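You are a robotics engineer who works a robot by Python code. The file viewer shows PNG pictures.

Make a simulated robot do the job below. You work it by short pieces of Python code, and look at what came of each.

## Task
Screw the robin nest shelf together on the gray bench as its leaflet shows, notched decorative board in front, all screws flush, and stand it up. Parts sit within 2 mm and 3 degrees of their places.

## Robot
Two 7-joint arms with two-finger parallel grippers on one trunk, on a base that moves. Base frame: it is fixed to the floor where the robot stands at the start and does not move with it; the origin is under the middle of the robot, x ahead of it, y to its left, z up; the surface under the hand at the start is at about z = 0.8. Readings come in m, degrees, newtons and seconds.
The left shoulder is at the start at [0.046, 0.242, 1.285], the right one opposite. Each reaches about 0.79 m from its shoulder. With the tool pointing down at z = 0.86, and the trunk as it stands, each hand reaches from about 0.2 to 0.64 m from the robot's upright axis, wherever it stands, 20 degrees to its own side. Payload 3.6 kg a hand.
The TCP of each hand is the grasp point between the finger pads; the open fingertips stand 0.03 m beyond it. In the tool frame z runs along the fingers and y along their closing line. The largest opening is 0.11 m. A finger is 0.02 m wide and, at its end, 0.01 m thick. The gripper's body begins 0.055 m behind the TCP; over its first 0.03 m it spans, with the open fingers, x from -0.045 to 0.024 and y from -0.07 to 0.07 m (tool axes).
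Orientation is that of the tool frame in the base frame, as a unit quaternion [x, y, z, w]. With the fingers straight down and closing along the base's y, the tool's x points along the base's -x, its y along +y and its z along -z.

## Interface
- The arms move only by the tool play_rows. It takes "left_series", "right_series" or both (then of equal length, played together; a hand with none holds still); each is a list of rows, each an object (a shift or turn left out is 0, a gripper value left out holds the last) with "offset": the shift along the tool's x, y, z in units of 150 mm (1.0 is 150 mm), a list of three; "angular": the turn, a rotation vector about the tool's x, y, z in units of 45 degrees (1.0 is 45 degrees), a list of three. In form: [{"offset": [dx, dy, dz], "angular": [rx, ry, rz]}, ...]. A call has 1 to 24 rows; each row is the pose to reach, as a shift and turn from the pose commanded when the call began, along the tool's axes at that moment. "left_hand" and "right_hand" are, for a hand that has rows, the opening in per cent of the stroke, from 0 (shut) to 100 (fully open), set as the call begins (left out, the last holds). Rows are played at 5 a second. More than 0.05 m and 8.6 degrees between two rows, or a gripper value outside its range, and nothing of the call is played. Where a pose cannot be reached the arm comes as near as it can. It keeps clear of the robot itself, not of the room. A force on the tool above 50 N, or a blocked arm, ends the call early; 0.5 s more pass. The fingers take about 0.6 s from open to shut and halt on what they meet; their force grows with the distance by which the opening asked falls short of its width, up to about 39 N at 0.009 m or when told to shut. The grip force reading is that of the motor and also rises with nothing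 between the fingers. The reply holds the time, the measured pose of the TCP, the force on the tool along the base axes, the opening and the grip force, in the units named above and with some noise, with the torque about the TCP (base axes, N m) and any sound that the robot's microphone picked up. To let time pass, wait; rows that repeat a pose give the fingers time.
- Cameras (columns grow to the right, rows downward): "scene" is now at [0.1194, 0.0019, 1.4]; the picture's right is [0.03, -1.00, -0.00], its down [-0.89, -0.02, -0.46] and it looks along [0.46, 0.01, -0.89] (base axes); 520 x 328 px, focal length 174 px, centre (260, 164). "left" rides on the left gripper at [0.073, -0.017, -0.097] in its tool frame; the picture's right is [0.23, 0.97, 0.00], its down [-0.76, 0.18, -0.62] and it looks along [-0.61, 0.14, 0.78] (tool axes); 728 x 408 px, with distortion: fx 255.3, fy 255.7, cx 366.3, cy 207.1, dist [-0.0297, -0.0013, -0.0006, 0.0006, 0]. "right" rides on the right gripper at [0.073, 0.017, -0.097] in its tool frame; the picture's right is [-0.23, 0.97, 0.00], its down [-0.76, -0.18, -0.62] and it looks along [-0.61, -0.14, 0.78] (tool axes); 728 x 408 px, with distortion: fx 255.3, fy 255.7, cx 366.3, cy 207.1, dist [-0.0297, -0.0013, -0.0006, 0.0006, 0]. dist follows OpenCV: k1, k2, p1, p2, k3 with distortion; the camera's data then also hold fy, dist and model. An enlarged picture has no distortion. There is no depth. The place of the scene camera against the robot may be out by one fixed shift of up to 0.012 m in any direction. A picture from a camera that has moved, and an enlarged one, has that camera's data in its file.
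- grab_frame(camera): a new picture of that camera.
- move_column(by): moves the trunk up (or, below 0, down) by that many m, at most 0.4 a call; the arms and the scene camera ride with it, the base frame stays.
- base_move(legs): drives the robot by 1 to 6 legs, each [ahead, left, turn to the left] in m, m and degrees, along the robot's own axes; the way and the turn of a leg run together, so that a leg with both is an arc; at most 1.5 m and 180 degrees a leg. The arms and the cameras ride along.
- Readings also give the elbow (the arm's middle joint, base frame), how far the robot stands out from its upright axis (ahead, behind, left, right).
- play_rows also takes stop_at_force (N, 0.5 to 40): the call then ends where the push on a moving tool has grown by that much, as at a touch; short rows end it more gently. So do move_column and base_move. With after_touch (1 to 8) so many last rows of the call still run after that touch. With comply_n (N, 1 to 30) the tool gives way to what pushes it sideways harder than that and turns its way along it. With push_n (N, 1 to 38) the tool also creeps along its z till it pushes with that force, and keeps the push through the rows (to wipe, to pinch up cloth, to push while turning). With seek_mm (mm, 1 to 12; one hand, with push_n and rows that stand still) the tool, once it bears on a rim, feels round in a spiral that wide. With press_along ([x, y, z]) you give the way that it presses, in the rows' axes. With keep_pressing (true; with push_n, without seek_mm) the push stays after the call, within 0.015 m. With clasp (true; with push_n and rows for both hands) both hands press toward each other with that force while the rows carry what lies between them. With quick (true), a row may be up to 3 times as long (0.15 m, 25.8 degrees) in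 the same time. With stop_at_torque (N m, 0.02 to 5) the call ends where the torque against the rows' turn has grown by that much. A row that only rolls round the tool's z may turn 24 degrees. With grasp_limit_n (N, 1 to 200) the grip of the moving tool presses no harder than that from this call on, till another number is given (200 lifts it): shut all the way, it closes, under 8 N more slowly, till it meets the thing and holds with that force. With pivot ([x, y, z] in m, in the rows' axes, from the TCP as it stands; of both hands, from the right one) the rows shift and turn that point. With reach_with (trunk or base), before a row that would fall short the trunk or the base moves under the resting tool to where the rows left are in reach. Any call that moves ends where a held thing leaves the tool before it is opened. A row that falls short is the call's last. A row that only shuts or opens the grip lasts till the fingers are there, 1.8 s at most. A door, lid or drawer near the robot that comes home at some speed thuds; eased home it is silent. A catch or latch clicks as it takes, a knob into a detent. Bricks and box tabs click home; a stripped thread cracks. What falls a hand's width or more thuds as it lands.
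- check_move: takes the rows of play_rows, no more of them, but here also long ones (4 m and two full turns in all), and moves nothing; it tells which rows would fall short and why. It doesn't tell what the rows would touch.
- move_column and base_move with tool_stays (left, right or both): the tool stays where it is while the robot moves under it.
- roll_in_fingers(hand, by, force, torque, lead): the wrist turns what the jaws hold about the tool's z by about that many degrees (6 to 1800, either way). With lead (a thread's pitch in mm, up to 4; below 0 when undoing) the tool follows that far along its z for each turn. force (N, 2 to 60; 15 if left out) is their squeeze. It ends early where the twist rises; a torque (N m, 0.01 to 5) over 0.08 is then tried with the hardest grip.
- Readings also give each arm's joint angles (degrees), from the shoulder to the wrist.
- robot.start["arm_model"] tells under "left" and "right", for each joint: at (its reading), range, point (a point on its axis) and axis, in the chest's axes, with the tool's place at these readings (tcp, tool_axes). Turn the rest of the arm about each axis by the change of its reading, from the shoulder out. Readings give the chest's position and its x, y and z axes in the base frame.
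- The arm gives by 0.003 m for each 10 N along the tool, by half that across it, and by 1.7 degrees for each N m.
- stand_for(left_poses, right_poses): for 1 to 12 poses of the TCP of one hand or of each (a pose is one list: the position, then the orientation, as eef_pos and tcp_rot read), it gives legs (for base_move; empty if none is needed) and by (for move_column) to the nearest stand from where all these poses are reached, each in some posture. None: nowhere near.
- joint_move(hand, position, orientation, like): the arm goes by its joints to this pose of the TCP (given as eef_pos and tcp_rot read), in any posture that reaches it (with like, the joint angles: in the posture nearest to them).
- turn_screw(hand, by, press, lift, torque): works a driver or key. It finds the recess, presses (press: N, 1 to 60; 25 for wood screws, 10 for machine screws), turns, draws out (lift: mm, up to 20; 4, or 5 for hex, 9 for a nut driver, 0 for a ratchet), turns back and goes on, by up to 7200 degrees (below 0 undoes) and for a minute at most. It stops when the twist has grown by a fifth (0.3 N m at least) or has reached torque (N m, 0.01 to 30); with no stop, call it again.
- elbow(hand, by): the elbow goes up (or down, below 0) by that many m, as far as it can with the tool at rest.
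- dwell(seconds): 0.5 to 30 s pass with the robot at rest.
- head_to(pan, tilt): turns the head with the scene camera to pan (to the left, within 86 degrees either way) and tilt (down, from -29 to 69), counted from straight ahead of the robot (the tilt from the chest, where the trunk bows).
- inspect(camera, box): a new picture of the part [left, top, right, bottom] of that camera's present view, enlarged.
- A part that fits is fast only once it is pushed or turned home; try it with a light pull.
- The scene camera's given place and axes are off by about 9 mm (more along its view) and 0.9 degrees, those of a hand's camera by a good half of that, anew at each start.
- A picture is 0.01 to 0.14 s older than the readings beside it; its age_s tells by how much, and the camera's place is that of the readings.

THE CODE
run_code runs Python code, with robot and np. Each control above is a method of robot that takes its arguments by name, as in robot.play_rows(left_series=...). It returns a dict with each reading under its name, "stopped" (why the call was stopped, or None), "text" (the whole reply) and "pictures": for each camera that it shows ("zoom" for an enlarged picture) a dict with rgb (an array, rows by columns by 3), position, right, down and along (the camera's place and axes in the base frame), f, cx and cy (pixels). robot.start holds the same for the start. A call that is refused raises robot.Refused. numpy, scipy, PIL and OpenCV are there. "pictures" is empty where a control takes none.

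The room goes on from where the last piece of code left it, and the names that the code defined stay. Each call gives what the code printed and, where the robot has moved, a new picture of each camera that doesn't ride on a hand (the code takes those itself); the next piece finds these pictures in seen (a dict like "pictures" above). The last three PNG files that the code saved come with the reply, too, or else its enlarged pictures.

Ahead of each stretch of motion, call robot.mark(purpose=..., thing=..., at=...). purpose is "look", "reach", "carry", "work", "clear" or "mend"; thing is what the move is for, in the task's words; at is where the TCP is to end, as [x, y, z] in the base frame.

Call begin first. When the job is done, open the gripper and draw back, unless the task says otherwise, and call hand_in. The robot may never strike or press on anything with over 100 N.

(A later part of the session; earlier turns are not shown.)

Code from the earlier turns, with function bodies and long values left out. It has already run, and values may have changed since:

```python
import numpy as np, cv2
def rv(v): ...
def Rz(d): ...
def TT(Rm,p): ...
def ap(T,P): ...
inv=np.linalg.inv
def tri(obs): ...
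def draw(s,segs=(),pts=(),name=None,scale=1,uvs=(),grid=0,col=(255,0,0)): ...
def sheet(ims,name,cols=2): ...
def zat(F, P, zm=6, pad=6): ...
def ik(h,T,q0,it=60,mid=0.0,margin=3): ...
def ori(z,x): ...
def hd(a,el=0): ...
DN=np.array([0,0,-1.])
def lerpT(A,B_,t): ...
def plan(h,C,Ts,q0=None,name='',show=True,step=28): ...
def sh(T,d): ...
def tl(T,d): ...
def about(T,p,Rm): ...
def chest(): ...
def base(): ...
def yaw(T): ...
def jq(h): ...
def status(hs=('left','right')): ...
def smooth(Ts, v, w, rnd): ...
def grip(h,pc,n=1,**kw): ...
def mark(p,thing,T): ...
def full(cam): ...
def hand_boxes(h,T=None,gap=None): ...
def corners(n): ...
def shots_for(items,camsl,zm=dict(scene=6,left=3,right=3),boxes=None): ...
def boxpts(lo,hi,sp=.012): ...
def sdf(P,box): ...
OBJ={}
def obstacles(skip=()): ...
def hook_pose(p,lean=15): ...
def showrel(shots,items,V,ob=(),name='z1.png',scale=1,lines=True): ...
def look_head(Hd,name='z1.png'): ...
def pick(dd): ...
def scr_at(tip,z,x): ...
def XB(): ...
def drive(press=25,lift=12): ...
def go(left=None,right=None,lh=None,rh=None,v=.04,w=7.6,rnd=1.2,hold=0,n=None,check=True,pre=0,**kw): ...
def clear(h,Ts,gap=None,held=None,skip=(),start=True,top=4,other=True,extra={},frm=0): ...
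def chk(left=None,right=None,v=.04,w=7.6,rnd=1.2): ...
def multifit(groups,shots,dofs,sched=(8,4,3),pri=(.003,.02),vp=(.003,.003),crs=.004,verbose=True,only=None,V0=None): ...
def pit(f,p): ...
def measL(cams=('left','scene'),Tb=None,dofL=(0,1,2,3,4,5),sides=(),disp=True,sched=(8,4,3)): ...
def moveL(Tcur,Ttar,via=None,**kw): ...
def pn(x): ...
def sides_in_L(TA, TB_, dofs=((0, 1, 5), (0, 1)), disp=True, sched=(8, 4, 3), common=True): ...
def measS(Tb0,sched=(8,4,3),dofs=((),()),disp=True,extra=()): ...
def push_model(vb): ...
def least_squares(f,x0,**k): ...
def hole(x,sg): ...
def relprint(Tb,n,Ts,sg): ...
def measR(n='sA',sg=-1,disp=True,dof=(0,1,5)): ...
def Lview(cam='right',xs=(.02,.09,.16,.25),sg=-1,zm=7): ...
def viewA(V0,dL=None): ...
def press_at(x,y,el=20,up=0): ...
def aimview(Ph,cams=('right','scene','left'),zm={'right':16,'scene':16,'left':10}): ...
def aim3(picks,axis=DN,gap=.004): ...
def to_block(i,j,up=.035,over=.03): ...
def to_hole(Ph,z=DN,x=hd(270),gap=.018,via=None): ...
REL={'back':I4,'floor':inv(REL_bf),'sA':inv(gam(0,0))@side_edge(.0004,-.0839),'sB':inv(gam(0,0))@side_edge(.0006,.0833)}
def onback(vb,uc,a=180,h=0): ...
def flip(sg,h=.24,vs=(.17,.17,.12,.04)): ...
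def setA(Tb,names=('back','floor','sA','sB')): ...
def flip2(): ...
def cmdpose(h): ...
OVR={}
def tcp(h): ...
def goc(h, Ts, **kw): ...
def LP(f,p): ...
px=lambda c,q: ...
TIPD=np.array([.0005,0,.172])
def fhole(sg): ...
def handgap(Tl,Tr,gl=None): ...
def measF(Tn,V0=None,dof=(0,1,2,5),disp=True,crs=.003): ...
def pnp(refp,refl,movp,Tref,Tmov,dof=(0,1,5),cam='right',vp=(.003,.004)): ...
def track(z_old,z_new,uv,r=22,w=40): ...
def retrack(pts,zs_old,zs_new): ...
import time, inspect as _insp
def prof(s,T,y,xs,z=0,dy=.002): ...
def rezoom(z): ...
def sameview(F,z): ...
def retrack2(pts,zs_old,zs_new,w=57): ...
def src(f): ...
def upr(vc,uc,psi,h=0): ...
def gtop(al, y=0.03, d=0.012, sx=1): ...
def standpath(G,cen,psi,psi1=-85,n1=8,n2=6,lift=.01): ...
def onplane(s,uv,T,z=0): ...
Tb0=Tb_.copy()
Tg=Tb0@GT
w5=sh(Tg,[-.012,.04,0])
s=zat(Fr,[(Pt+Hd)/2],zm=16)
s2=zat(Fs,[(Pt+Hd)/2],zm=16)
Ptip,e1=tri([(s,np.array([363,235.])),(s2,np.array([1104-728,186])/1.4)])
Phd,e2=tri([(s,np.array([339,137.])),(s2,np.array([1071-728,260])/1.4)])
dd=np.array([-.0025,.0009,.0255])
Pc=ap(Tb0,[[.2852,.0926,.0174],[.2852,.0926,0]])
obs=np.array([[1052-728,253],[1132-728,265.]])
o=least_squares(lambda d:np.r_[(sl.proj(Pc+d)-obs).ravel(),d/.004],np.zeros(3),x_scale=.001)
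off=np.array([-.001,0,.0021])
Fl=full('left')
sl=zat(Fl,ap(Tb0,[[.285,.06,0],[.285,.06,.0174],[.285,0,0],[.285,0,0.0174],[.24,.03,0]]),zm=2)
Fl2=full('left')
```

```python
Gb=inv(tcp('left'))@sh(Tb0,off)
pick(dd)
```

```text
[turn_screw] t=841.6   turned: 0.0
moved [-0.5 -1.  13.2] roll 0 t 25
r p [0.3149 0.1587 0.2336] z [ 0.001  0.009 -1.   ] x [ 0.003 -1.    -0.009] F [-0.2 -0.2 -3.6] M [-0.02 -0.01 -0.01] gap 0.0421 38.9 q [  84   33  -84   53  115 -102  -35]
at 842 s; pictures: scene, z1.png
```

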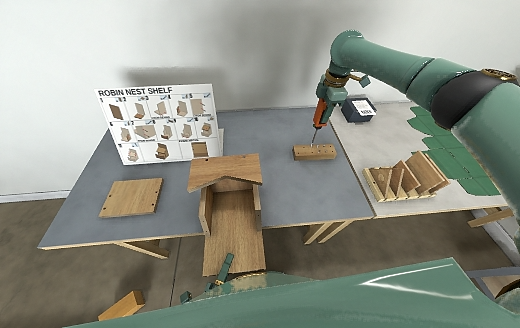

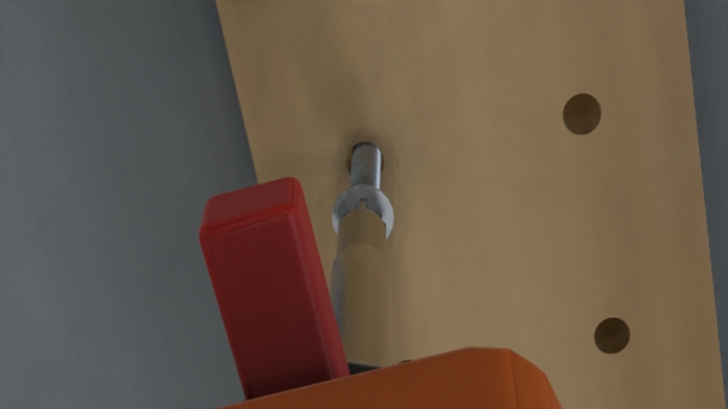

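```python
Ph=fhole(-1); xh=hd(-50)
Th=scr_at(Ph+[0,0,.018],DN,xh); w=sh(tcp('right'),[0,0,.035])
v1=lerpT(w,Th,.12); v1[2,3]=.36; v2=lerpT(w,Th,.45); v2[2,3]=Th[2,3]+.02
print(chk(None,[w,v1,v2,tl(Th,[0,0,-.014]),Th]))
to_hole(Ph,DN,xh,via=[v1,v2])
aimview(Ph,('right','scene'),{'right':14,'scene':16})
Fr=full('right')
ims=[zat(Fr,[ap(OBJ['front'],[0,y,0])],zm=14).rgb for y in (.09,.03,-.03)]+[Fr.rgb]; sheet(ims,'z2.png')
```

```text
every row is in reach
clear r ['bit-front 16@1.00', 'bit-floor 33@1.00', 'bit-block 57@0.12']
r p [0.1498 0.5616 0.4318] z [-0.001  0.003 -1.   ] x [ 0.641 -0.767 -0.003] F [-0.4 -0.4 -3.7] M [ 0.   -0.01  0.02] gap 0.0421 38.7 q [ 107  -10  -84   61  143 -123  -12]
right pred tip [356. 246.] hole [379. 176.]
scene pred tip [1024.  169.] hole [1066.  247.]
at 846 s; pictures: scene, z1.png, z2.png
```

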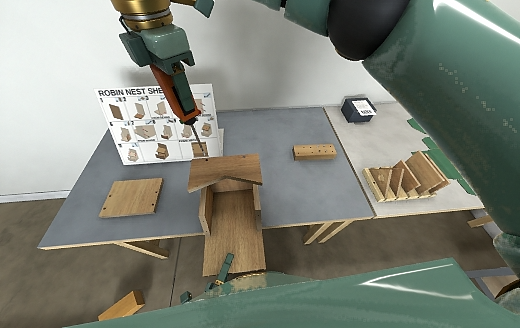

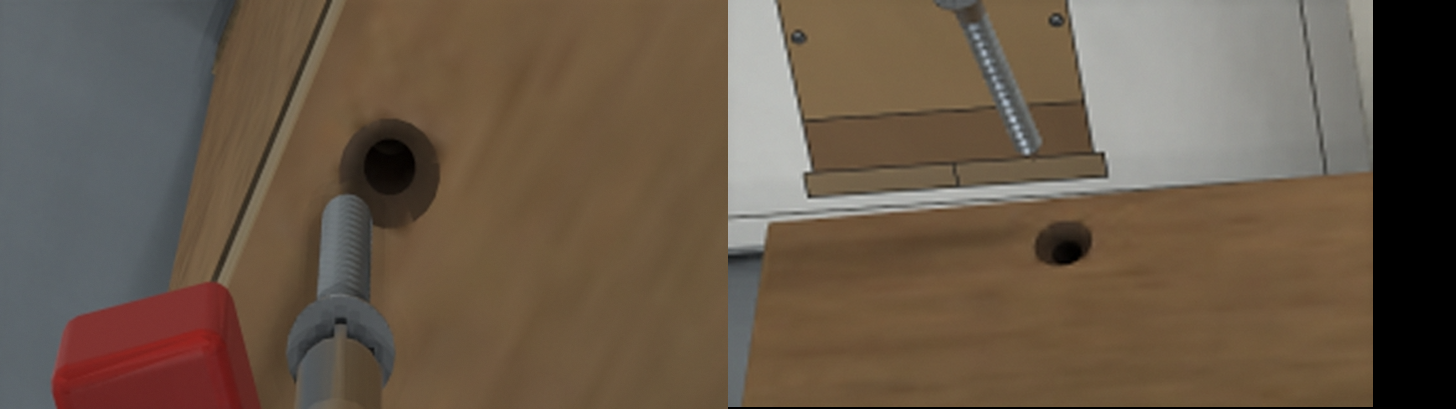

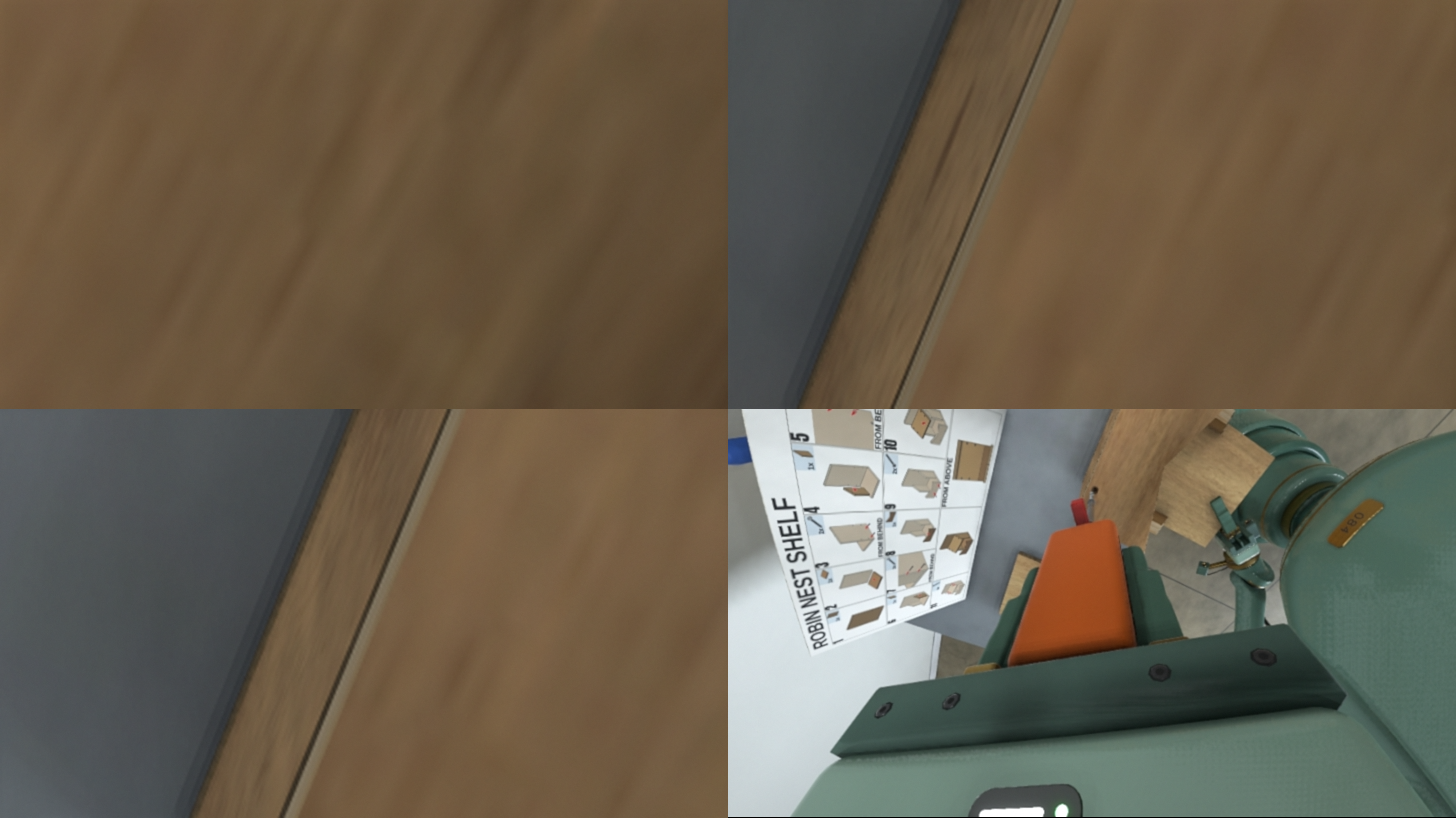

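```python
d=aim3({'right':((346,209),(390,173)),'scene':((1033,161),(1063,243))}); print(d)
mark('carry','screw',sh(tcp('right'),d))
go(right=[sh(tcp('right'),d)],v=.012,n=5,check=False); status()
aimview(Ph,('right','scene'),{'right':16,'scene':16})
```

```text
tip-hole mm [ 3.3  0.9 15.4] [0.46, 0.46] [0.46, 0.46] hole [0.1483 0.559  0.2099] tip in tool [ 0.0031 -0.      0.2065]
[-0.0033 -0.0009 -0.0114]
l p [-0.1053  0.5234  0.0102] z [ 0.913 -0.408  0.   ] x [0.408 0.913 0.   ] F [-0.3 -0.3  5.2] M [0.04 0.03 0.04] gap 0.0174 38.7 q [ -14   26  -64   81 -112  -66   68]
r p [0.146  0.5596 0.4199] z [-0.     0.004 -1.   ] x [ 0.641 -0.768 -0.003] F [-0.1  1.1 -2.3] M [0.01 0.   0.  ] gap 0.0421 39.4 q [ 106   -8  -84   64  141 -122  -12]
right pred tip [377. 225.] hole [348. 190.]
scene pred tip [1045.  197.] hole [1057.  206.]
at 848 s; pictures: scene, z1.png
```

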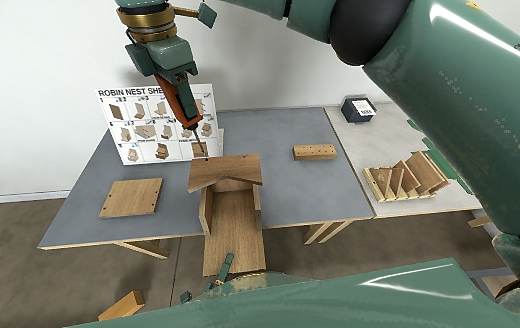

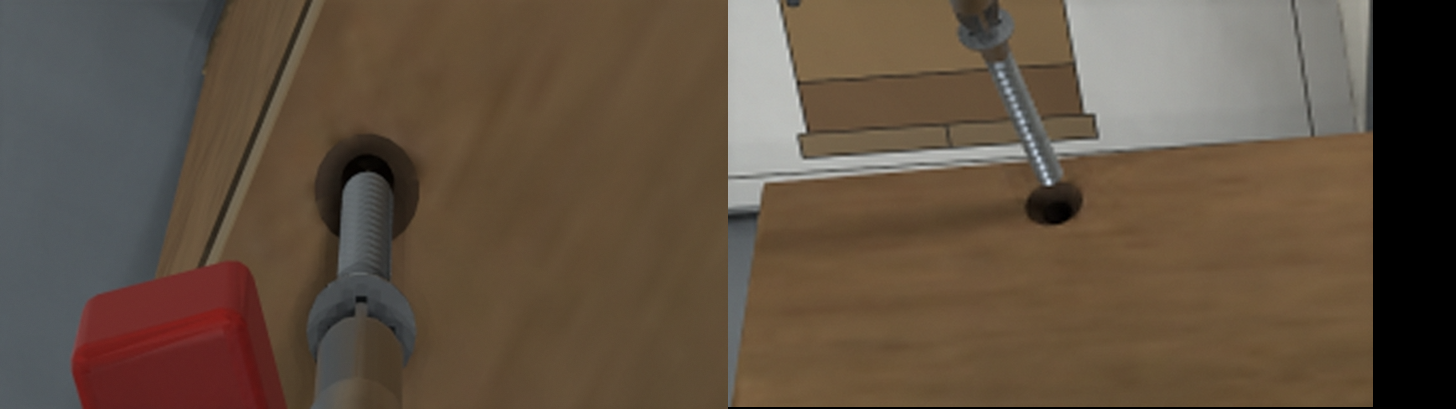

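```python
d=aim3({'right':((367,187),(367,187)),'scene':((1052,192),(1054,203))})
r=drive()
```

```text
tip-hole mm [ 0.2 -0.4  2.4] [0.66, 0.66] [0.54, 0.54] hole [0.1477 0.5587 0.2104] tip in tool [ 0.0029 -0.0002  0.207 ]
[turn_screw] t=880.1 STOP: the driver has come to a stand: the screw is home, or wants a harder push turned: 0.0 | stopped: the driver has come to a stand: the screw is home, or wants a harder push
l p [-0.1067  0.523   0.0107] z [ 0.912 -0.41  -0.001] x [0.41  0.912 0.   ] F [-3.6  1.6  1.5] M [-0.51 -0.32  0.1 ] gap 0.0174 39.5 q [ -14   26  -64   81 -112  -66   68]
r p [0.1503 0.5573 0.3798] z [-0.02   0.011 -1.   ] x [ 0.663 -0.749 -0.021] F [-1.5  0.  -3.4] M [0.01 0.09 0.01] gap 0.0421 38.7 q [ 100   -8  -85   65  135 -119  -15]
moved (tool) [ 4.6 -1.7 40. ] t 33
at 880 s; pictures: scene, z1.png
```

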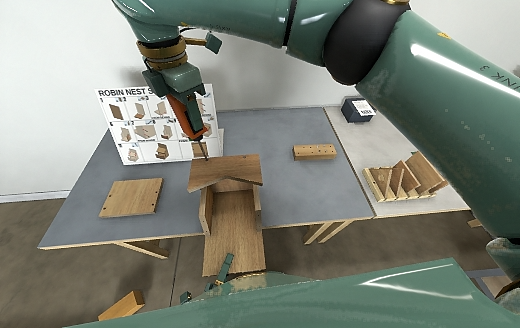

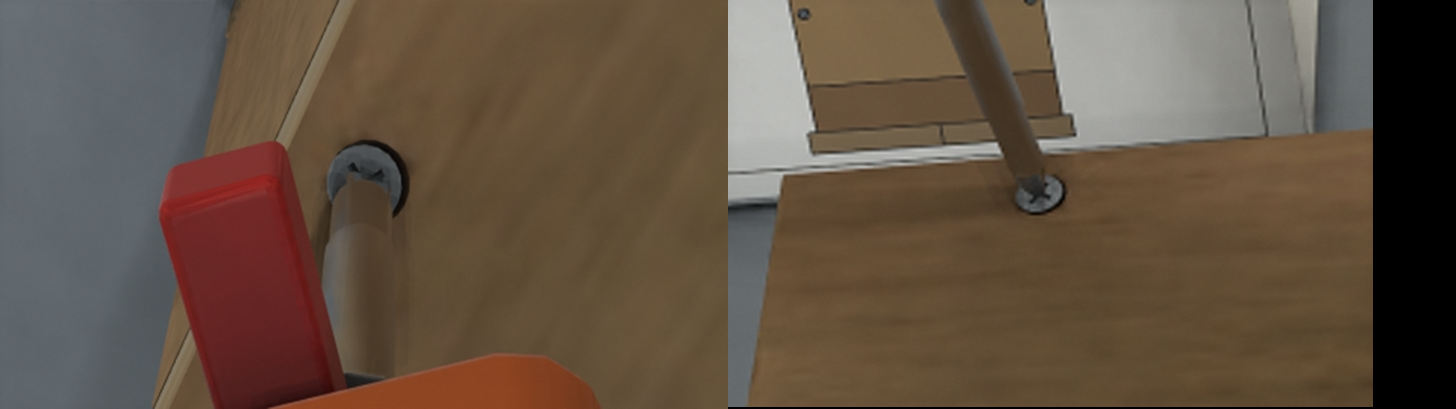

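```python
Hd=to_block(0,2); status()
Fs=full('scene'); sheet([draw(zat(Fs,[fhole(-1)],zm=16),scale=1.4),draw(zat(Fs,[fhole(1)],zm=16),scale=1.4)],'z2.png')
dd,q=look_head(Hd)
def headview(Hd):
    global hs1,hs2
    Fr=full('right'); Fs=full('scene'); Pt=ap(tcp('right'),TIPD)
    hs1=zat(Fr,[(Pt+Hd)/2],zm=16); hs2=zat(Fs,[(Pt+Hd)/2],zm=16)
    print('pred',hs1.proj(Pt).round(0),hs1.proj(Hd).round(0),(hs2.proj(Pt)*1.4+[728,0]).round(0),(hs2.proj(Hd)*1.4+[728,0]).round(0))
    im=np.clip(hs1.rgb.astype(float)*1.3,0,255).astype(np.uint8)
    sheet([np.pad(im,((0,459-409),(0,0),(0,0))),draw(hs2,scale=1.4)],'z1.png')
def headtri(t1,h1,t2,h2):
    f=lambda p:np.array([p[0]-728,p[1]])/1.4
    Pt,e1=tri([(hs1,np.array(t1,float)),(hs2,f(t2))]); Ph,e2=tri([(hs1,np.array(h1,float)),(hs2,f(h2))])
    print('tip-head',((Pt-Ph)*1e3).round(1),e1,e2,'tip in tool',ap(inv(tcp('right')),Pt).round(4)); return Pt-Ph
headview(Hd)
```

```text
clear r ['bit-block 34@0.98', 'bit-front 36@0.12', 'bit-floor 54@0.12']
l p [-0.1066  0.5229  0.0107] z [ 0.913 -0.409 -0.001] x [ 0.409  0.913 -0.   ] F [-2.6  0.7  0.4] M [-0.25 -0.4   0.05] gap 0.0174 39.3 q [ -14   26  -64   81 -112  -66   68]
r p [0.282  0.1316 0.2379] z [ 0.009  0.    -1.   ] x [ 0.002 -1.    -0.   ] F [-0.2  0.4 -3.7] M [ 0.   -0.01 -0.03] gap 0.0421 39.1 q [  82   42  -82   68  114 -104  -30]
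head [0.2845 0.131  0.0426] q 1.00 tip-head mm [-0.4  2.  23.4]
pred [359. 250.] [364. 159.] [1106.  190.] [1074.  266.]
at 884 s; pictures: scene, z2.png, z1.png
```

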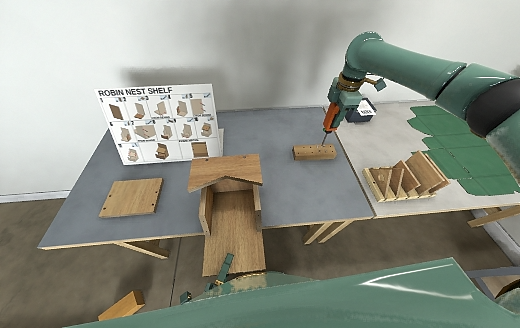

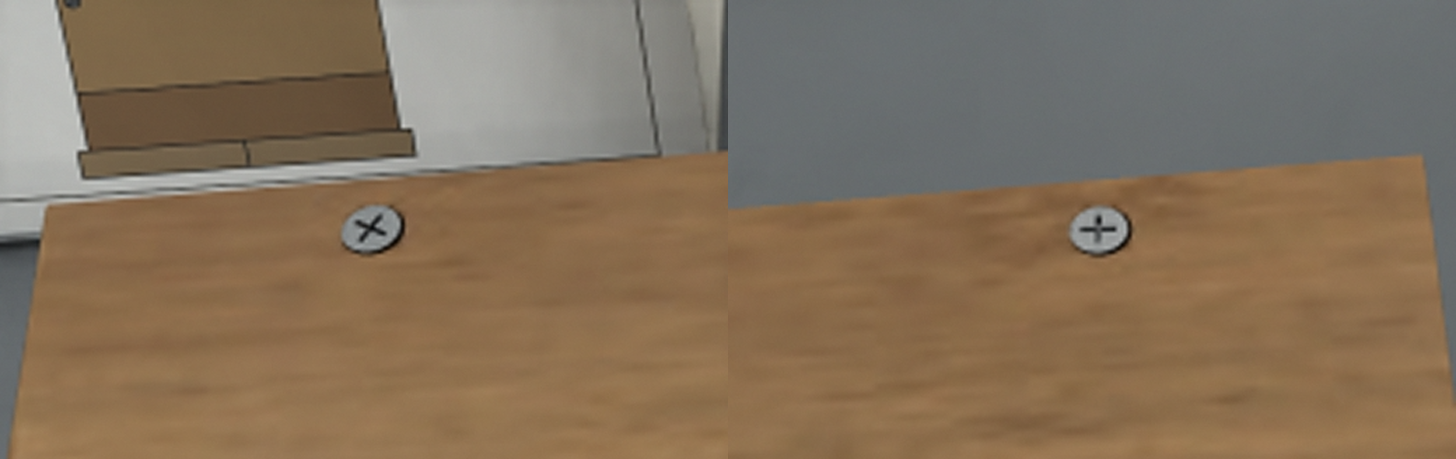

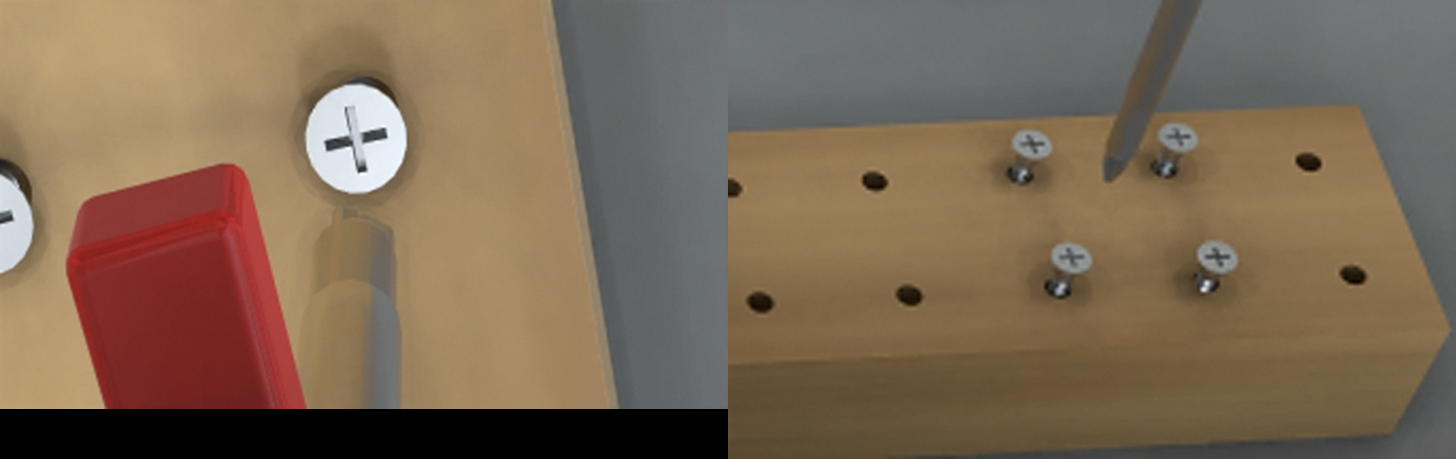

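```python
dd=headtri((356,232),(356,138),(1109,182),(1071,257)); pick(dd); status(['left'])
```

```text
tip-head [-0.9  0.3 24. ] [0.7, 0.7] [1.28, 1.28] tip in tool [ 0.0015 -0.0003  0.1709]
[turn_screw] t=923.9   turned: 0.0
moved [ 0.6 -1.6 12.8] roll -66 t 38
r p [0.2842 0.1297 0.2334] z [ 0.003  0.01  -1.   ] x [-0.912 -0.41  -0.007] F [-0.1 -0.2 -3.3] M [ 0.02 -0.01  0.01] gap 0.0421 38.8 q [  84   42  -87   65  116 -101   34]
l p [-0.1066  0.5231  0.0106] z [ 0.912 -0.41  -0.001] x [0.41  0.912 0.   ] F [-2.8  1.6  1.2] M [-0.43 -0.44  0.02] gap 0.0174 39.0 q [ -14   26  -64   81 -112  -66   68]
at 924 s; pictures: scene, z1.png
```

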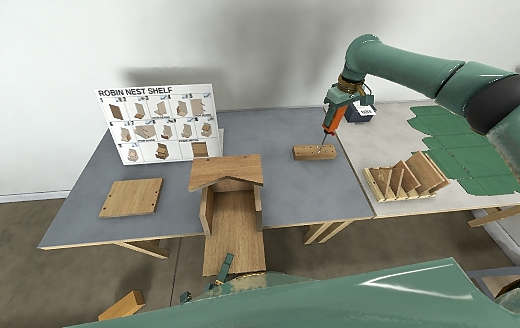

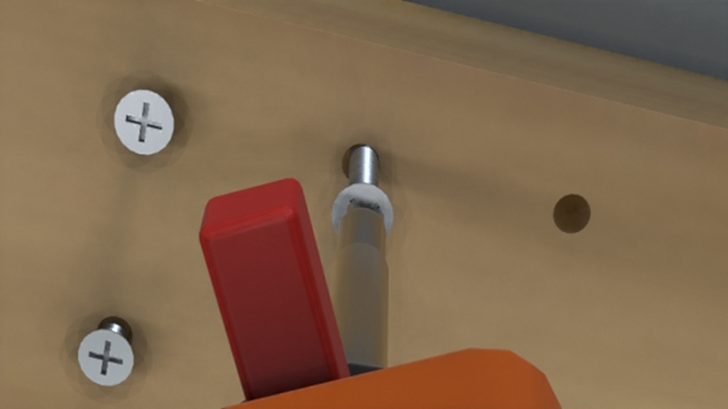

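```python
Gt=inv(Gb)   # TCP in the back's frame
print(Gt.round(4))
def standpath(cen,psi,psi1=-85,n1=12,n2=8,lift=.012,yp=1.0,pend=88.8):
    pv=ap(Tb0,[0,0,.0174]); Ts=[]; ax=Tb0[:3,1]; a0=yaw(Tb0)+180 if yaw(Tb0)<0 else yaw(Tb0)-180
    for t in np.linspace(0,1,n1+1):
        T=about(Tb0,pv,Rz((psi1-a0)*t**yp)@rv(ax*np.radians(pend*t)))
        Ts.append(sh(T,off*(1-t)+np.array([0,0,.005*np.clip((t-.78)/.22,0,1)])))
    c0=ap(Ts[-1],[0,0,-.0868])
    for t in np.linspace(0,1,n2+1)[1:]:
        U=upr(c0[0]+(cen[0]-c0[0])*t**2,c0[1]+(cen[1]-c0[1])*t**.8,psi1+(psi-psi1)*t,min(lift,.005+.03*t))
        Ts.append(about(U,ap(U,[0,0,.0174]),rv(U[:3,1]*np.radians(pend-90))))
    return [T@Gt for T in Ts],Ts
def simik(h,Ts,q0,C=None):
    C=chest() if C is None else C; q=np.array(q0,float); out=[]
    for T in smooth(Ts,.005,1.0,1.2):
        r=ik(h,inv(C)@T,q); q=np.array(r[0] if isinstance(r,tuple) else r,float); out.append(q)
    return np.array(out)
for yp in (.6,.8,1,1.3,1.8):
    Ts,Tbs=standpath((.155,.53),-150,yp=yp)
    Q=simik('left',[tcp('left')]+Ts[1:],jq('left'))
    i=np.abs(Q[:,5]).argmin()
    print(yp,'min|q6|',Q[i].round(0),'end',Q[-1].round(0),'max step',np.abs(np.diff(Q,axis=0)).max(0).round(1),'min',Q.min(0).round(0),'max',Q.max(0).round(0))
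    print('   ',chk(Ts[1:])[:300])
```

```text
[[-0.4207 -0.     -0.9072  0.263 ]
 [ 0.9072 -0.0005 -0.4207  0.0217]
 [-0.0004 -1.      0.0002  0.0093]
 [ 0.      0.      0.      1.    ]]
0.6 min|q6| [ 113.   16. -144.   99. -161.  -21.  169.] end [  93.  -11. -144.    5. -161. -135.  169.] max step [ 8.   6.9  0.5 29.6  0.3 38.1  0.4] min [ -14.  -11. -144.    5. -161. -135.   68.] max [ 113.   74.  -64.  111. -112.  -21.  169.]
    left hand would fall short: row 9, 10, 11, 12, 13, 14, 15, 16, 17, 18, 19, 20, 21, 22, 23, 24 (row 9: joint 3, 5 at its end (1 is at the shoulder); short by 0.013 m and 3.0 degrees; another posture of the arm reaches the last pose; with reach_with the robot looks for a place from which the rows are 
0.8 min|q6| [ 118.   17. -144.  111. -161.   -6.  169.] end [  93.  -11. -144.    5. -161. -135.  169.] max step [ 8.   6.9  0.5 29.6  0.3 38.1  0.5] min [ -14.  -11. -144.    5. -161. -135.   66.] max [ 118.   75.  -64.  121. -111.   -6.  169.]
    left hand would fall short: row 9, 10, 11, 12, 13, 14, 15, 16, 17, 18, 19, 20, 21, 22, 23, 24 (row 9: joint 3, 5 at its end (1 is at the shoulder); short by 0.025 m and 6.0 degrees; another posture of the arm reaches the last pose; with reach_with the robot looks for a place from which the rows are 
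1 min|q6| [  54.   76. -103.  127.  -54.   -0.   26.] end [ 100.  -13. -143.   29.  -89.  116.  -70.] max step [0.8 0.1 0.8 0.2 0.5 0.2 0.3] min [ -15.  -14. -144.   21. -112.  -66.  -70.] max [107.  76. -55. 127. -53. 124.  68.]
    every row is in reach
1.3 min|q6| [ 103.   64. -144.  129.   45.   -5.  -48.] end [  93.   -8. -108.   29.  142. -130. -161.] max step [0.6 0.2 0.5 0.2 2.2 0.4 2.1] min [ -18.  -10. -144.   21. -112. -135. -161.] max [106.  74. -53. 134. 161.  -5.  68.]
    every row is in reach
1.8 min|q6| [-22.  45. -52. 125. -67. -31.  14.] end [  89.   -7.  -92.   29.  131. -138. -156.] max step [0.3 0.1 0.1 0.2 0.4 0.2 0.3] min [ -23.  -10.  -96.   21. -112. -142. -156.] max [ 90.  70. -52. 140. 153. -31.  68.]
    every row is in reach
at 924 s; pictures: scene
```

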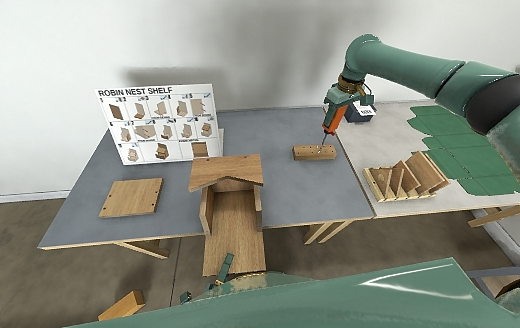

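```python
def asm_clear(Tbs,names=('back','floor','sA','sB','front'),skip=('bench','apron')):
    ob=obstacles(names); 
    for i,b in enumerate(hand_boxes('right')+list(XB())): ob[f'R{i}']=b
    P=np.vstack([ap(REL[n],boxpts(corners(n).min(0),corners(n).max(0),.015)) for n in names]); res={}
    for i,T in enumerate(Tbs):
        Q=ap(T,P)
        for k,b in ob.items():
            d=sdf(Q,b).min()
            if d<res.get(k,(9,))[0]: res[k]=(d,i)
    print([f'{k} {d*1e3:.0f}@{i}' for k,(d,i) in sorted(res.items(),key=lambda x:x[1][0])[:7]])
    C=chest(); print('torso axis',min(np.linalg.norm(ap(T,P)[:,:2]-base()[:2,3],axis=1).min() for T in Tbs[1:]).round(3))
for yp,cen,psi in ((1.55,(.15,.545),-148),(1.7,(.15,.545),-148),(1.7,(.15,.56),-145)):
    Ts,Tbs=standpath(cen,psi,yp=yp)
    Q=simik('left',[tcp('left')]+Ts[1:],jq('left'))
    i=np.abs(Q[:,5]).argmin()
    print(yp,'min|q6|',Q[i].round(0),'end',Q[-1].round(0),'max step',np.abs(np.diff(Q,axis=0)).max(0).round(1),'min',Q.min(0).round(0),'max',Q.max(0).round(0))
    print('   ',chk(Ts[1:])[:300]); asm_clear(Tbs)
    print(ap(Tbs[-1],[[0,.0926,.0174],[0,-.0926,.0174],[0,.099,-.191],[0,-.099,-.191]]).round(3))
    clear('left',Ts[1:],skip=('back','floor','sA','sB','front'),frm=.1)
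```

```text
1.55 min|q6| [ 51.  73. -92. 136.  40. -24. -43.] end [  92.   -1. -101.   38.  139. -134. -153.] max step [0.3 0.1 0.2 0.2 0.5 0.2 0.3] min [ -21.   -4. -106.   31. -112. -136. -153.] max [ 95.  73. -52. 137. 158. -24.  68.]
    every row is in reach
['bench 1@9', 'apron 1@9', 'leaflet 29@17', 'block 69@12', 'roof 108@20', 'leaflet2 120@6', 'R4 148@12']
torso axis 0.171
[[0.287 0.522 0.012]
 [0.189 0.679 0.012]
 [0.114 0.406 0.016]
 [0.009 0.574 0.016]]
clear l ['fing-bench 88@0.10', 'cam-leaflet 120@0.86', 'cam-bench 134@0.10', 'body-bench 142@0.10']
1.7 min|q6| [ 40.  71. -81. 138.  36. -30. -37.] end [  90.   -1.  -93.   38.  135. -139. -150.] max step [0.3 0.1 0.1 0.2 0.4 0.2 0.3] min [ -22.   -3.  -99.   31. -112. -140. -150.] max [ 92.  72. -52. 139. 155. -30.  68.]
    every row is in reach
['bench 1@9', 'apron 1@9', 'leaflet 29@17', 'block 69@12', 'roof 108@20', 'leaflet2 115@7', 'R4 148@12']
torso axis 0.172
[[0.287 0.522 0.012]
 [0.189 0.679 0.012]
 [0.114 0.406 0.016]
 [0.009 0.574 0.016]]
clear l ['fing-bench 89@0.10', 'cam-leaflet 120@0.85', 'cam-bench 138@0.10', 'body-bench 145@0.10']
1.7 min|q6| [ 40.  71. -81. 138.  36. -30. -37.] end [  89.    3.  -92.   42.  136. -140. -146.] max step [0.3 0.1 0.1 0.2 0.4 0.2 0.3] min [ -22.    1.  -99.   36. -112. -140. -146.] max [ 92.  72. -52. 139. 155. -30.  68.]
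    every row is in reach
['bench 1@9', 'apron 1@9', 'leaflet 23@18', 'block 69@12', 'roof 91@20', 'leaflet2 115@7', 'R4 148@12']
torso axis 0.172
[[0.288 0.544 0.012]
 [0.182 0.696 0.012]
 [0.121 0.419 0.016]
 [0.008 0.581 0.016]]
clear l ['fing-bench 89@0.11', 'cam-leaflet 119@0.88', 'cam-bench 138@0.11', 'body-bench 145@0.11']
at 924 s; pictures: scene
```

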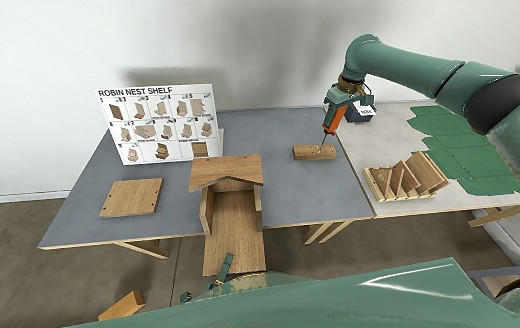

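```python
Ts,Tbs=standpath((.157,.54),-148,yp=1.65)
asm_clear(Tbs); print(chk(Ts[1:]))
Q=simik('left',[tcp('left')]+Ts[1:],jq('left')); print(Q.min(0).round(0),Q.max(0).round(0))
Tr0=tcp('right'); Tr1=TT(ori(DN,hd(240)),Tr0[:3,3]+[-.01,0,.075])
mark('carry','nest shelf',Ts[-1])
OVR['left']=cmdpose('left')
try:
    r=go(left=Ts[1:13],right=[sh(Tr0,[0,0,.04]),Tr1],v=.022,w=5.5)
finally: OVR.clear()
status()
Fs=full('scene'); Fl=full('left')
Tb_=tcp('left')@Gb; print(Tb_.round(3))
sheet([Fl.rgb,draw(zat(Fs,ap(Tb_,[[0,.1,0],[0,-.1,0],[0,.1,-.19],[0,-.1,-.19],[.285,0,0]]),zm=4),scale=1.24)],'z1.png')
```

```text
['bench 1@9', 'apron 1@9', 'leaflet 30@17', 'block 69@12', 'roof 113@20', 'leaflet2 117@7', 'R4 148@12']
torso axis 0.171
every row is in reach
[ -22.   -7. -101.   25. -112. -139. -155.] [ 93.  72. -52. 139. 156. -28.  68.]
l p [0.1793 0.5084 0.2715] z [-0.41  -0.065 -0.91 ] x [ 0.908  0.062 -0.414] F [-0.1 -0.4 -9.3] M [ 0.56 -0.1  -0.01] gap 0.0174 38.5 q [  94    8 -102   59  154 -114  -91]
r p [0.2754 0.1312 0.307 ] z [-0.006 -0.004 -1.   ] x [-0.502 -0.865  0.006] F [-0.  -0.4 -3.6] M [-0.03  0.03  0.  ] gap 0.0421 39.7 q [  89   44  -82   71  123 -115    8]
[[-0.01   0.996 -0.084  0.161]
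 [ 0.033  0.084  0.996  0.489]
 [ 0.999  0.007 -0.034  0.009]
 [ 0.     0.     0.     1.   ]]
at 931 s; pictures: scene, z1.png
```

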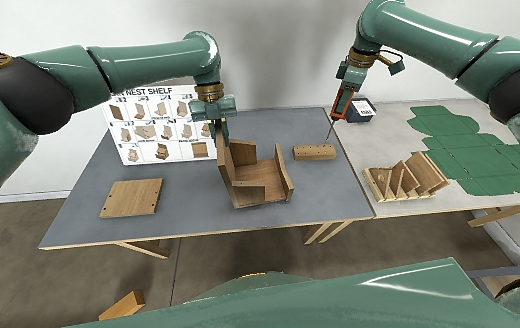

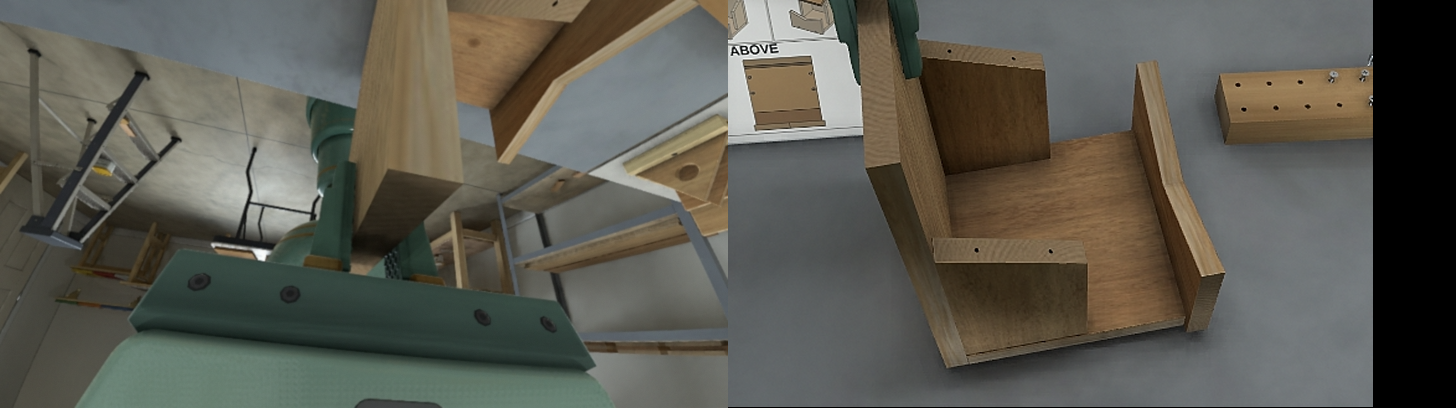

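```python
REL['front']=REL['front_act']; ALL=('back','floor','sA','sB','front')
best=None
A=[(n,about(Tb_,tcp('left')[:3,3],rv(Tb_[:3,2]*np.radians(0)))@REL[n]) for n in ALL]
S=shots_for(A,['scene','left'],zm={'scene':4,'left':2})
for ang in (-2.5,0,2.5):
    A=[(n,about(Tb_,tcp('left')[:3,3],rv(Tb_[:3,2]*np.radians(ang)))@REL[n]) for n in ALL]
    G1,ob,V=multifit([A],S,[(0,1,2,3,4,5)],crs=0,sched=(14,8,4,3),pri=(.005,.04))
    T=G1[0][0][1]; print(ang,T[:3,3].round(4),'up',T[:3,0].round(4),len(ob))
    if best is None or len(ob)>best[0]: best=(len(ob),T,V,G1)
showrel([s for s in S if s.cam=='scene'][:3]+[s for s in S if s.cam=='left'][:1],best[3][0],best[2])
```

```text
multi 1644 med mm 0.13 inl 0.94 {'left': [0.1, -1.4, -2.0, -0.8, -1.5, 0.1], 'scene': [1.0, 0.8, -0.8, 1.2, -0.3, -1.3]}
-2.5 [0.1673 0.4903 0.0085] up [-0.0279  0.0306  0.9991] 86
multi 1645 med mm 0.13 inl 0.94 {'left': [-0.1, -0.8, -0.9, -1.3, -1.7, 0.1], 'scene': [1.2, 1.6, -1.7, 0.7, -0.2, -1.3]}
0 [0.1659 0.4902 0.0085] up [-0.0273  0.0306  0.9992] 86
multi 1616 med mm 0.12 inl 0.94 {'left': [-1.4, -1.0, -1.2, -4.2, -2.5, 3.0], 'scene': [3.0, 3.2, -3.0, 1.3, -2.9, -0.8]}
2.5 [0.164  0.4905 0.0092] up [-0.0283  0.0282  0.9992] 84
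at 931 s; pictures: z1.png
```

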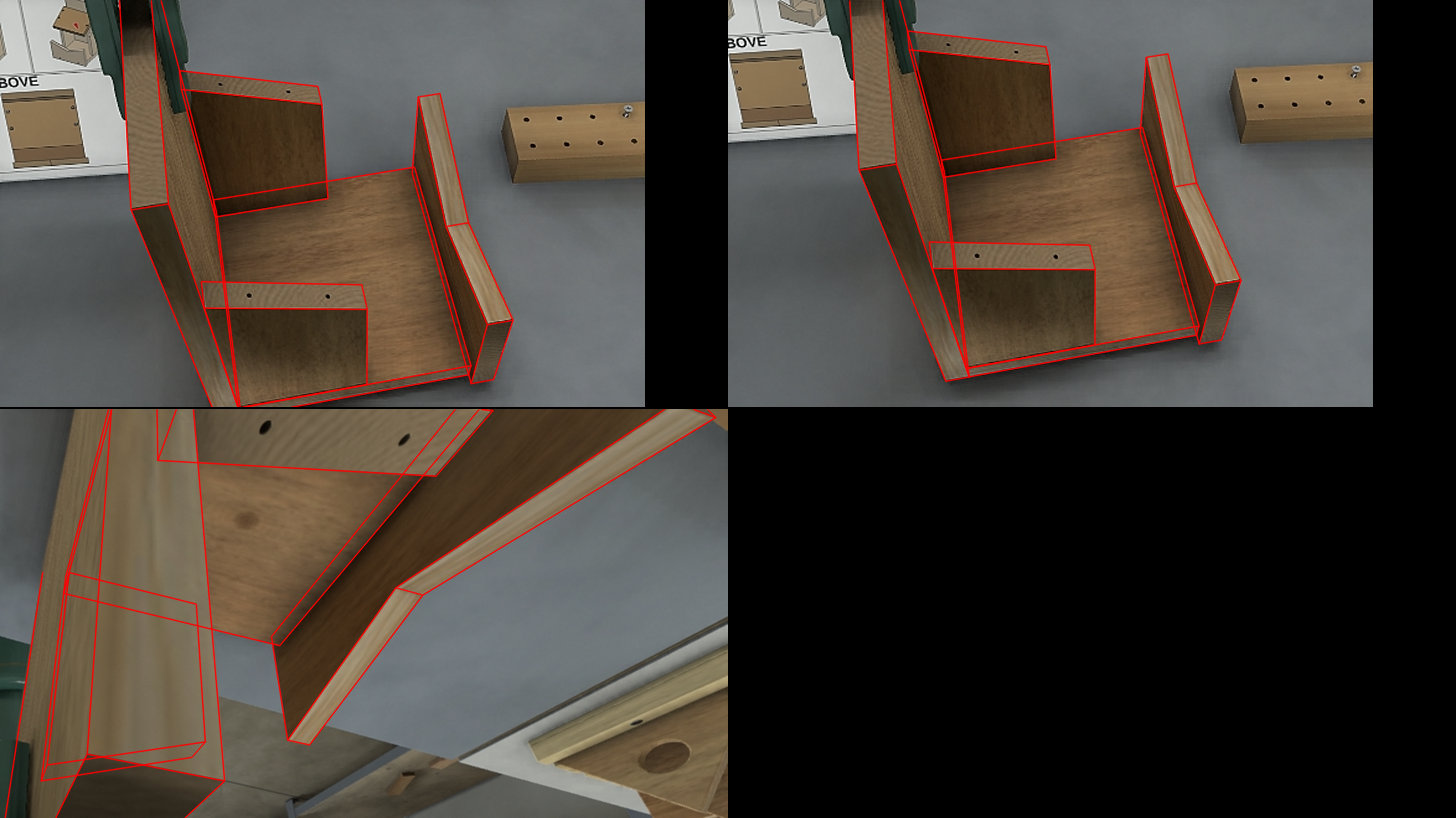

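```python
Tb1=best[1]; Gb=inv(tcp('left'))@Tb1; Gt=inv(Gb)
c0=ap(Tb1,[0,0,-.0868]); p1=np.degrees(np.arctan2(-Tb1[1,2],-Tb1[0,2])); print(c0,p1)
cen=(.157,.54); psi=-148
Tbs=[upr(c0[0]+(cen[0]-c0[0])*t**2,c0[1]+(cen[1]-c0[1])*t**.8,p1+(psi-p1)*t,.012 if t<.8 else .012-.03*(t-.8)) for t in np.linspace(0,1,9)[1:]]
Ts=[T@Gt for T in Tbs]
asm_clear(Tbs); print(chk(Ts+[sh(Ts[-1],[0,0,-.01])]))
Q=simik('left',[tcp('left')]+Ts,jq('left')); print(Q.min(0).round(0),Q.max(0).round(0))
```

```text
[0.175  0.4039 0.0114] -84.94737002530825
['bench 6@7', 'apron 6@7', 'leaflet 27@3', 'block 84@0', 'roof 113@7', 'leaflet2 149@4', 'R4 180@0']
torso axis 0.324
every row is in reach
[  91.   -8. -103.   24.  136. -139. -154.] [  94.    8. -100.   59.  159. -114.  -91.]
at 931 s; pictures: scene
```

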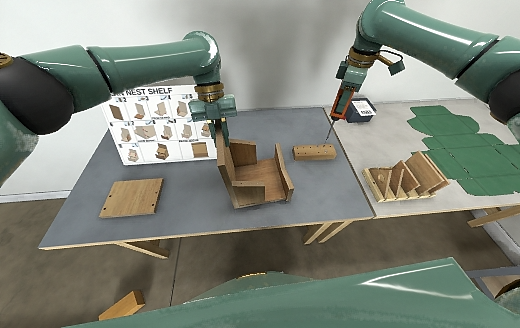

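```python
mark('carry','nest shelf',sh(Ts[-1],[0,0,-.007]))
go(left=Ts,v=.022,w=5.5); status(['left'])
r=go(left=[sh(tcp('left'),[0,0,-.014])],v=.003,n=7,check=False,stop_at_force=6); status(['left'])
Tb_=tcp('left')@Gb; print(Tb_.round(3))
A=[(n,Tb_@REL[n]) for n in ALL]; S=shots_for(A,['scene','left'],zm={'scene':4,'left':2})
G1,ob,V=multifit([A],S,[(0,1,2,3,4,5)],crs=0,sched=(14,8,4,3),pri=(.005,.04)); T=G1[0][0][1]; print(T[:3,3].round(4),'up',T[:3,0].round(4))
print(ap(T,[[0,.0926,.0174],[0,-.0926,.0174],[0,.099,-.191],[0,-.099,-.191]]).round(4))
showrel([s for s in S if s.cam=='scene'][:3]+[s for s in S if s.cam=='left'][:1],G1[0],V)
```

```text
l p [0.2478 0.5736 0.2687] z [-0.231  0.367 -0.901] x [ 0.48  -0.763 -0.434] F [-0.3 -0.6 -8.6] M [ 0.1  -0.55 -0.01] gap 0.0174 39.2 q [  89   -3  -93   36  133 -138 -150]
[play_rows] t=936.9 STOP: stopped in row 5 (left hand): the force on the tool changed by as much as was asked; the commanded pose now lies on the row's line, as far along as the tool got stopped in row 5 (left hand): the force on the tool changed by as much as was asked; the commanded pose now lies on the row's line, as far along as the tool got
l p [0.248  0.5725 0.2648] z [-0.231  0.37  -0.9  ] x [ 0.473 -0.765 -0.437] F [ 0.5  0.3 -7.1] M [ 0.15 -0.48 -0.03] gap 0.0174 39.0 q [  88   -4  -93   35  132 -138 -150]
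[[ 0.001  0.53   0.848  0.23 ]
 [ 0.    -0.848  0.53   0.585]
 [ 1.    -0.    -0.001  0.002]
 [ 0.     0.     0.     1.   ]]
multi 1384 med mm 0.17 inl 0.80 {'left': [0.3, -0.9, -1.1, -3.1, -0.2, -2.1], 'scene': [-0.9, 0.1, -0.7, 1.1, 2.9, -1.4]}
[0.2291 0.5861 0.0016] up [ 0.0005 -0.0019  1.    ]
[[0.2931 0.517  0.0014]
 [0.1945 0.6738 0.0018]
 [0.1201 0.4006 0.0013]
 [0.0147 0.5682 0.0016]]
at 937 s; pictures: scene, z1.png
```

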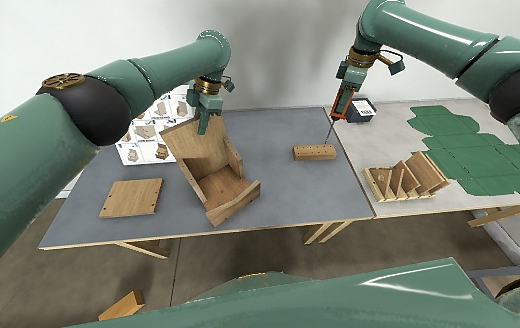

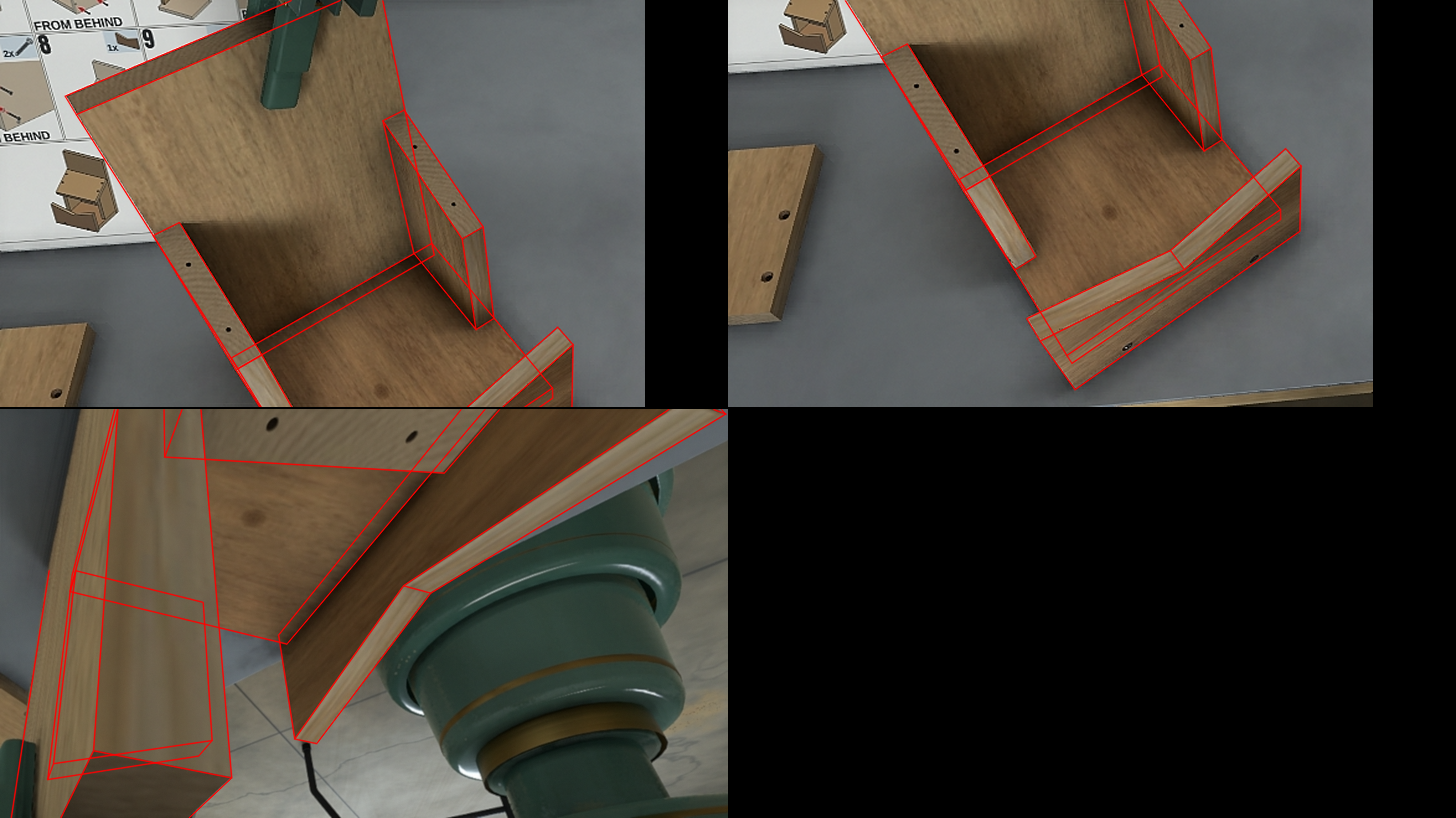

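```python
Tu=TT(upr(0,0,np.degrees(np.arctan2(-T[1,2],-T[0,2])))[:3,:3],[T[0,3],T[1,3],0]); setA(Tu,ALL); print(Tu.round(4))
R0f=OBJ['roof'].copy(); cR=ap(R0f,[.07,0,0]); print(cR)
COR=cR+[0,.15,0]
Hk0=hook_pose(ap(R0f,[.1401+.0035,-.05,.004]))
def hookat(th): return about(Hk0,COR,Rz(-th))
Tl0=tcp('left'); e=hd(122)
o1=sh(Tl0,e*.015+[0,0,.04]); o2=sh(Tl0,e*.06+[0,0,.075])
hpre=sh(Hk0,[.012,0,0]); o3=lerpT(o2,sh(hpre,[0,0,.2]),.7); o3[:3,3]=[.21,.78,.27]
P1=[o1,o2,o3,sh(hpre,[0,0,.05]),hpre]
a=plan('left',chest(),[Tl0]+P1+[hookat(t) for t in (0,10,20,30,40)],q0=jq('left'),name='hook')
print(chk(P1+[hookat(t) for t in (0,10,20,30,40)]))
clear('left',P1,gap=.055,frm=.1,top=6)
R1f=about(R0f,COR,Rz(-40)); print('roof corners',ap(R1f,[[0,-.0926,0],[.14,-.0926,0],[.14,.0926,0],[0,.0926,0],[.07,0,0]]).round(3))
def rgrip(x,y,al): return TT(ori(hd(al),hd(al+90)),[x,y,.0087])
G1r=rgrip(.018,-.080,65); Tg1=R1f@G1r; print(Tg1.round(3))
tips=lambda T:ap(T,[[-.01,0,.03],[.01,0,.03]])[:,0].round(3)
print('tips v',tips(Tg1))
R2f=TT(Rz(-95),[.036,.84,.0003])@TT(np.eye(3),[-.07,0,0]); print('tips',tips(R2f@G1r))
G2r=rgrip(.127,-.075,90); print('tips',tips(R2f@G2r), (R2f@G2r)[:3,3])
```

```text
[[ 0.      0.5324  0.8465  0.2291]
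 [ 0.     -0.8465  0.5324  0.5861]
 [ 1.      0.     -0.      0.    ]
 [ 0.      0.      0.      1.    ]]
[0.1525 0.8788 0.0003]
hook         l [ 101  -11 -143   34  -87  113  -64] -> [  66   64 -108   94 -117   39  -16] cost 3964 marg 4 elb [0.04 0.62 0.52] [-0.14  0.96  0.42] wr(ch) [ 0.36  0.4  -0.26]
every row is in reach
clear l ['fing-back -8@0.35', 'fing-bench 4@0.98', 'fing-roof 12@0.98', 'body-back 48@0.56', 'fing-leaflet 57@0.98', 'body-roof 60@0.98']
roof corners [[-0.057  0.888  0.   ]
 [ 0.05   0.798  0.   ]
 [ 0.169  0.94   0.   ]
 [ 0.062  1.03   0.   ]
 [ 0.056  0.914  0.   ]]
[[-0.423  0.     0.906 -0.035]
 [ 0.906  0.     0.423  0.886]
 [ 0.     1.     0.     0.009]
 [ 0.     0.     0.     1.   ]]
tips v [-0.004 -0.012]
tips [-0.018 -0.008]
tips [-0.015 -0.013] [-0.0437  0.7898  0.009 ]
at 937 s; pictures: scene
```

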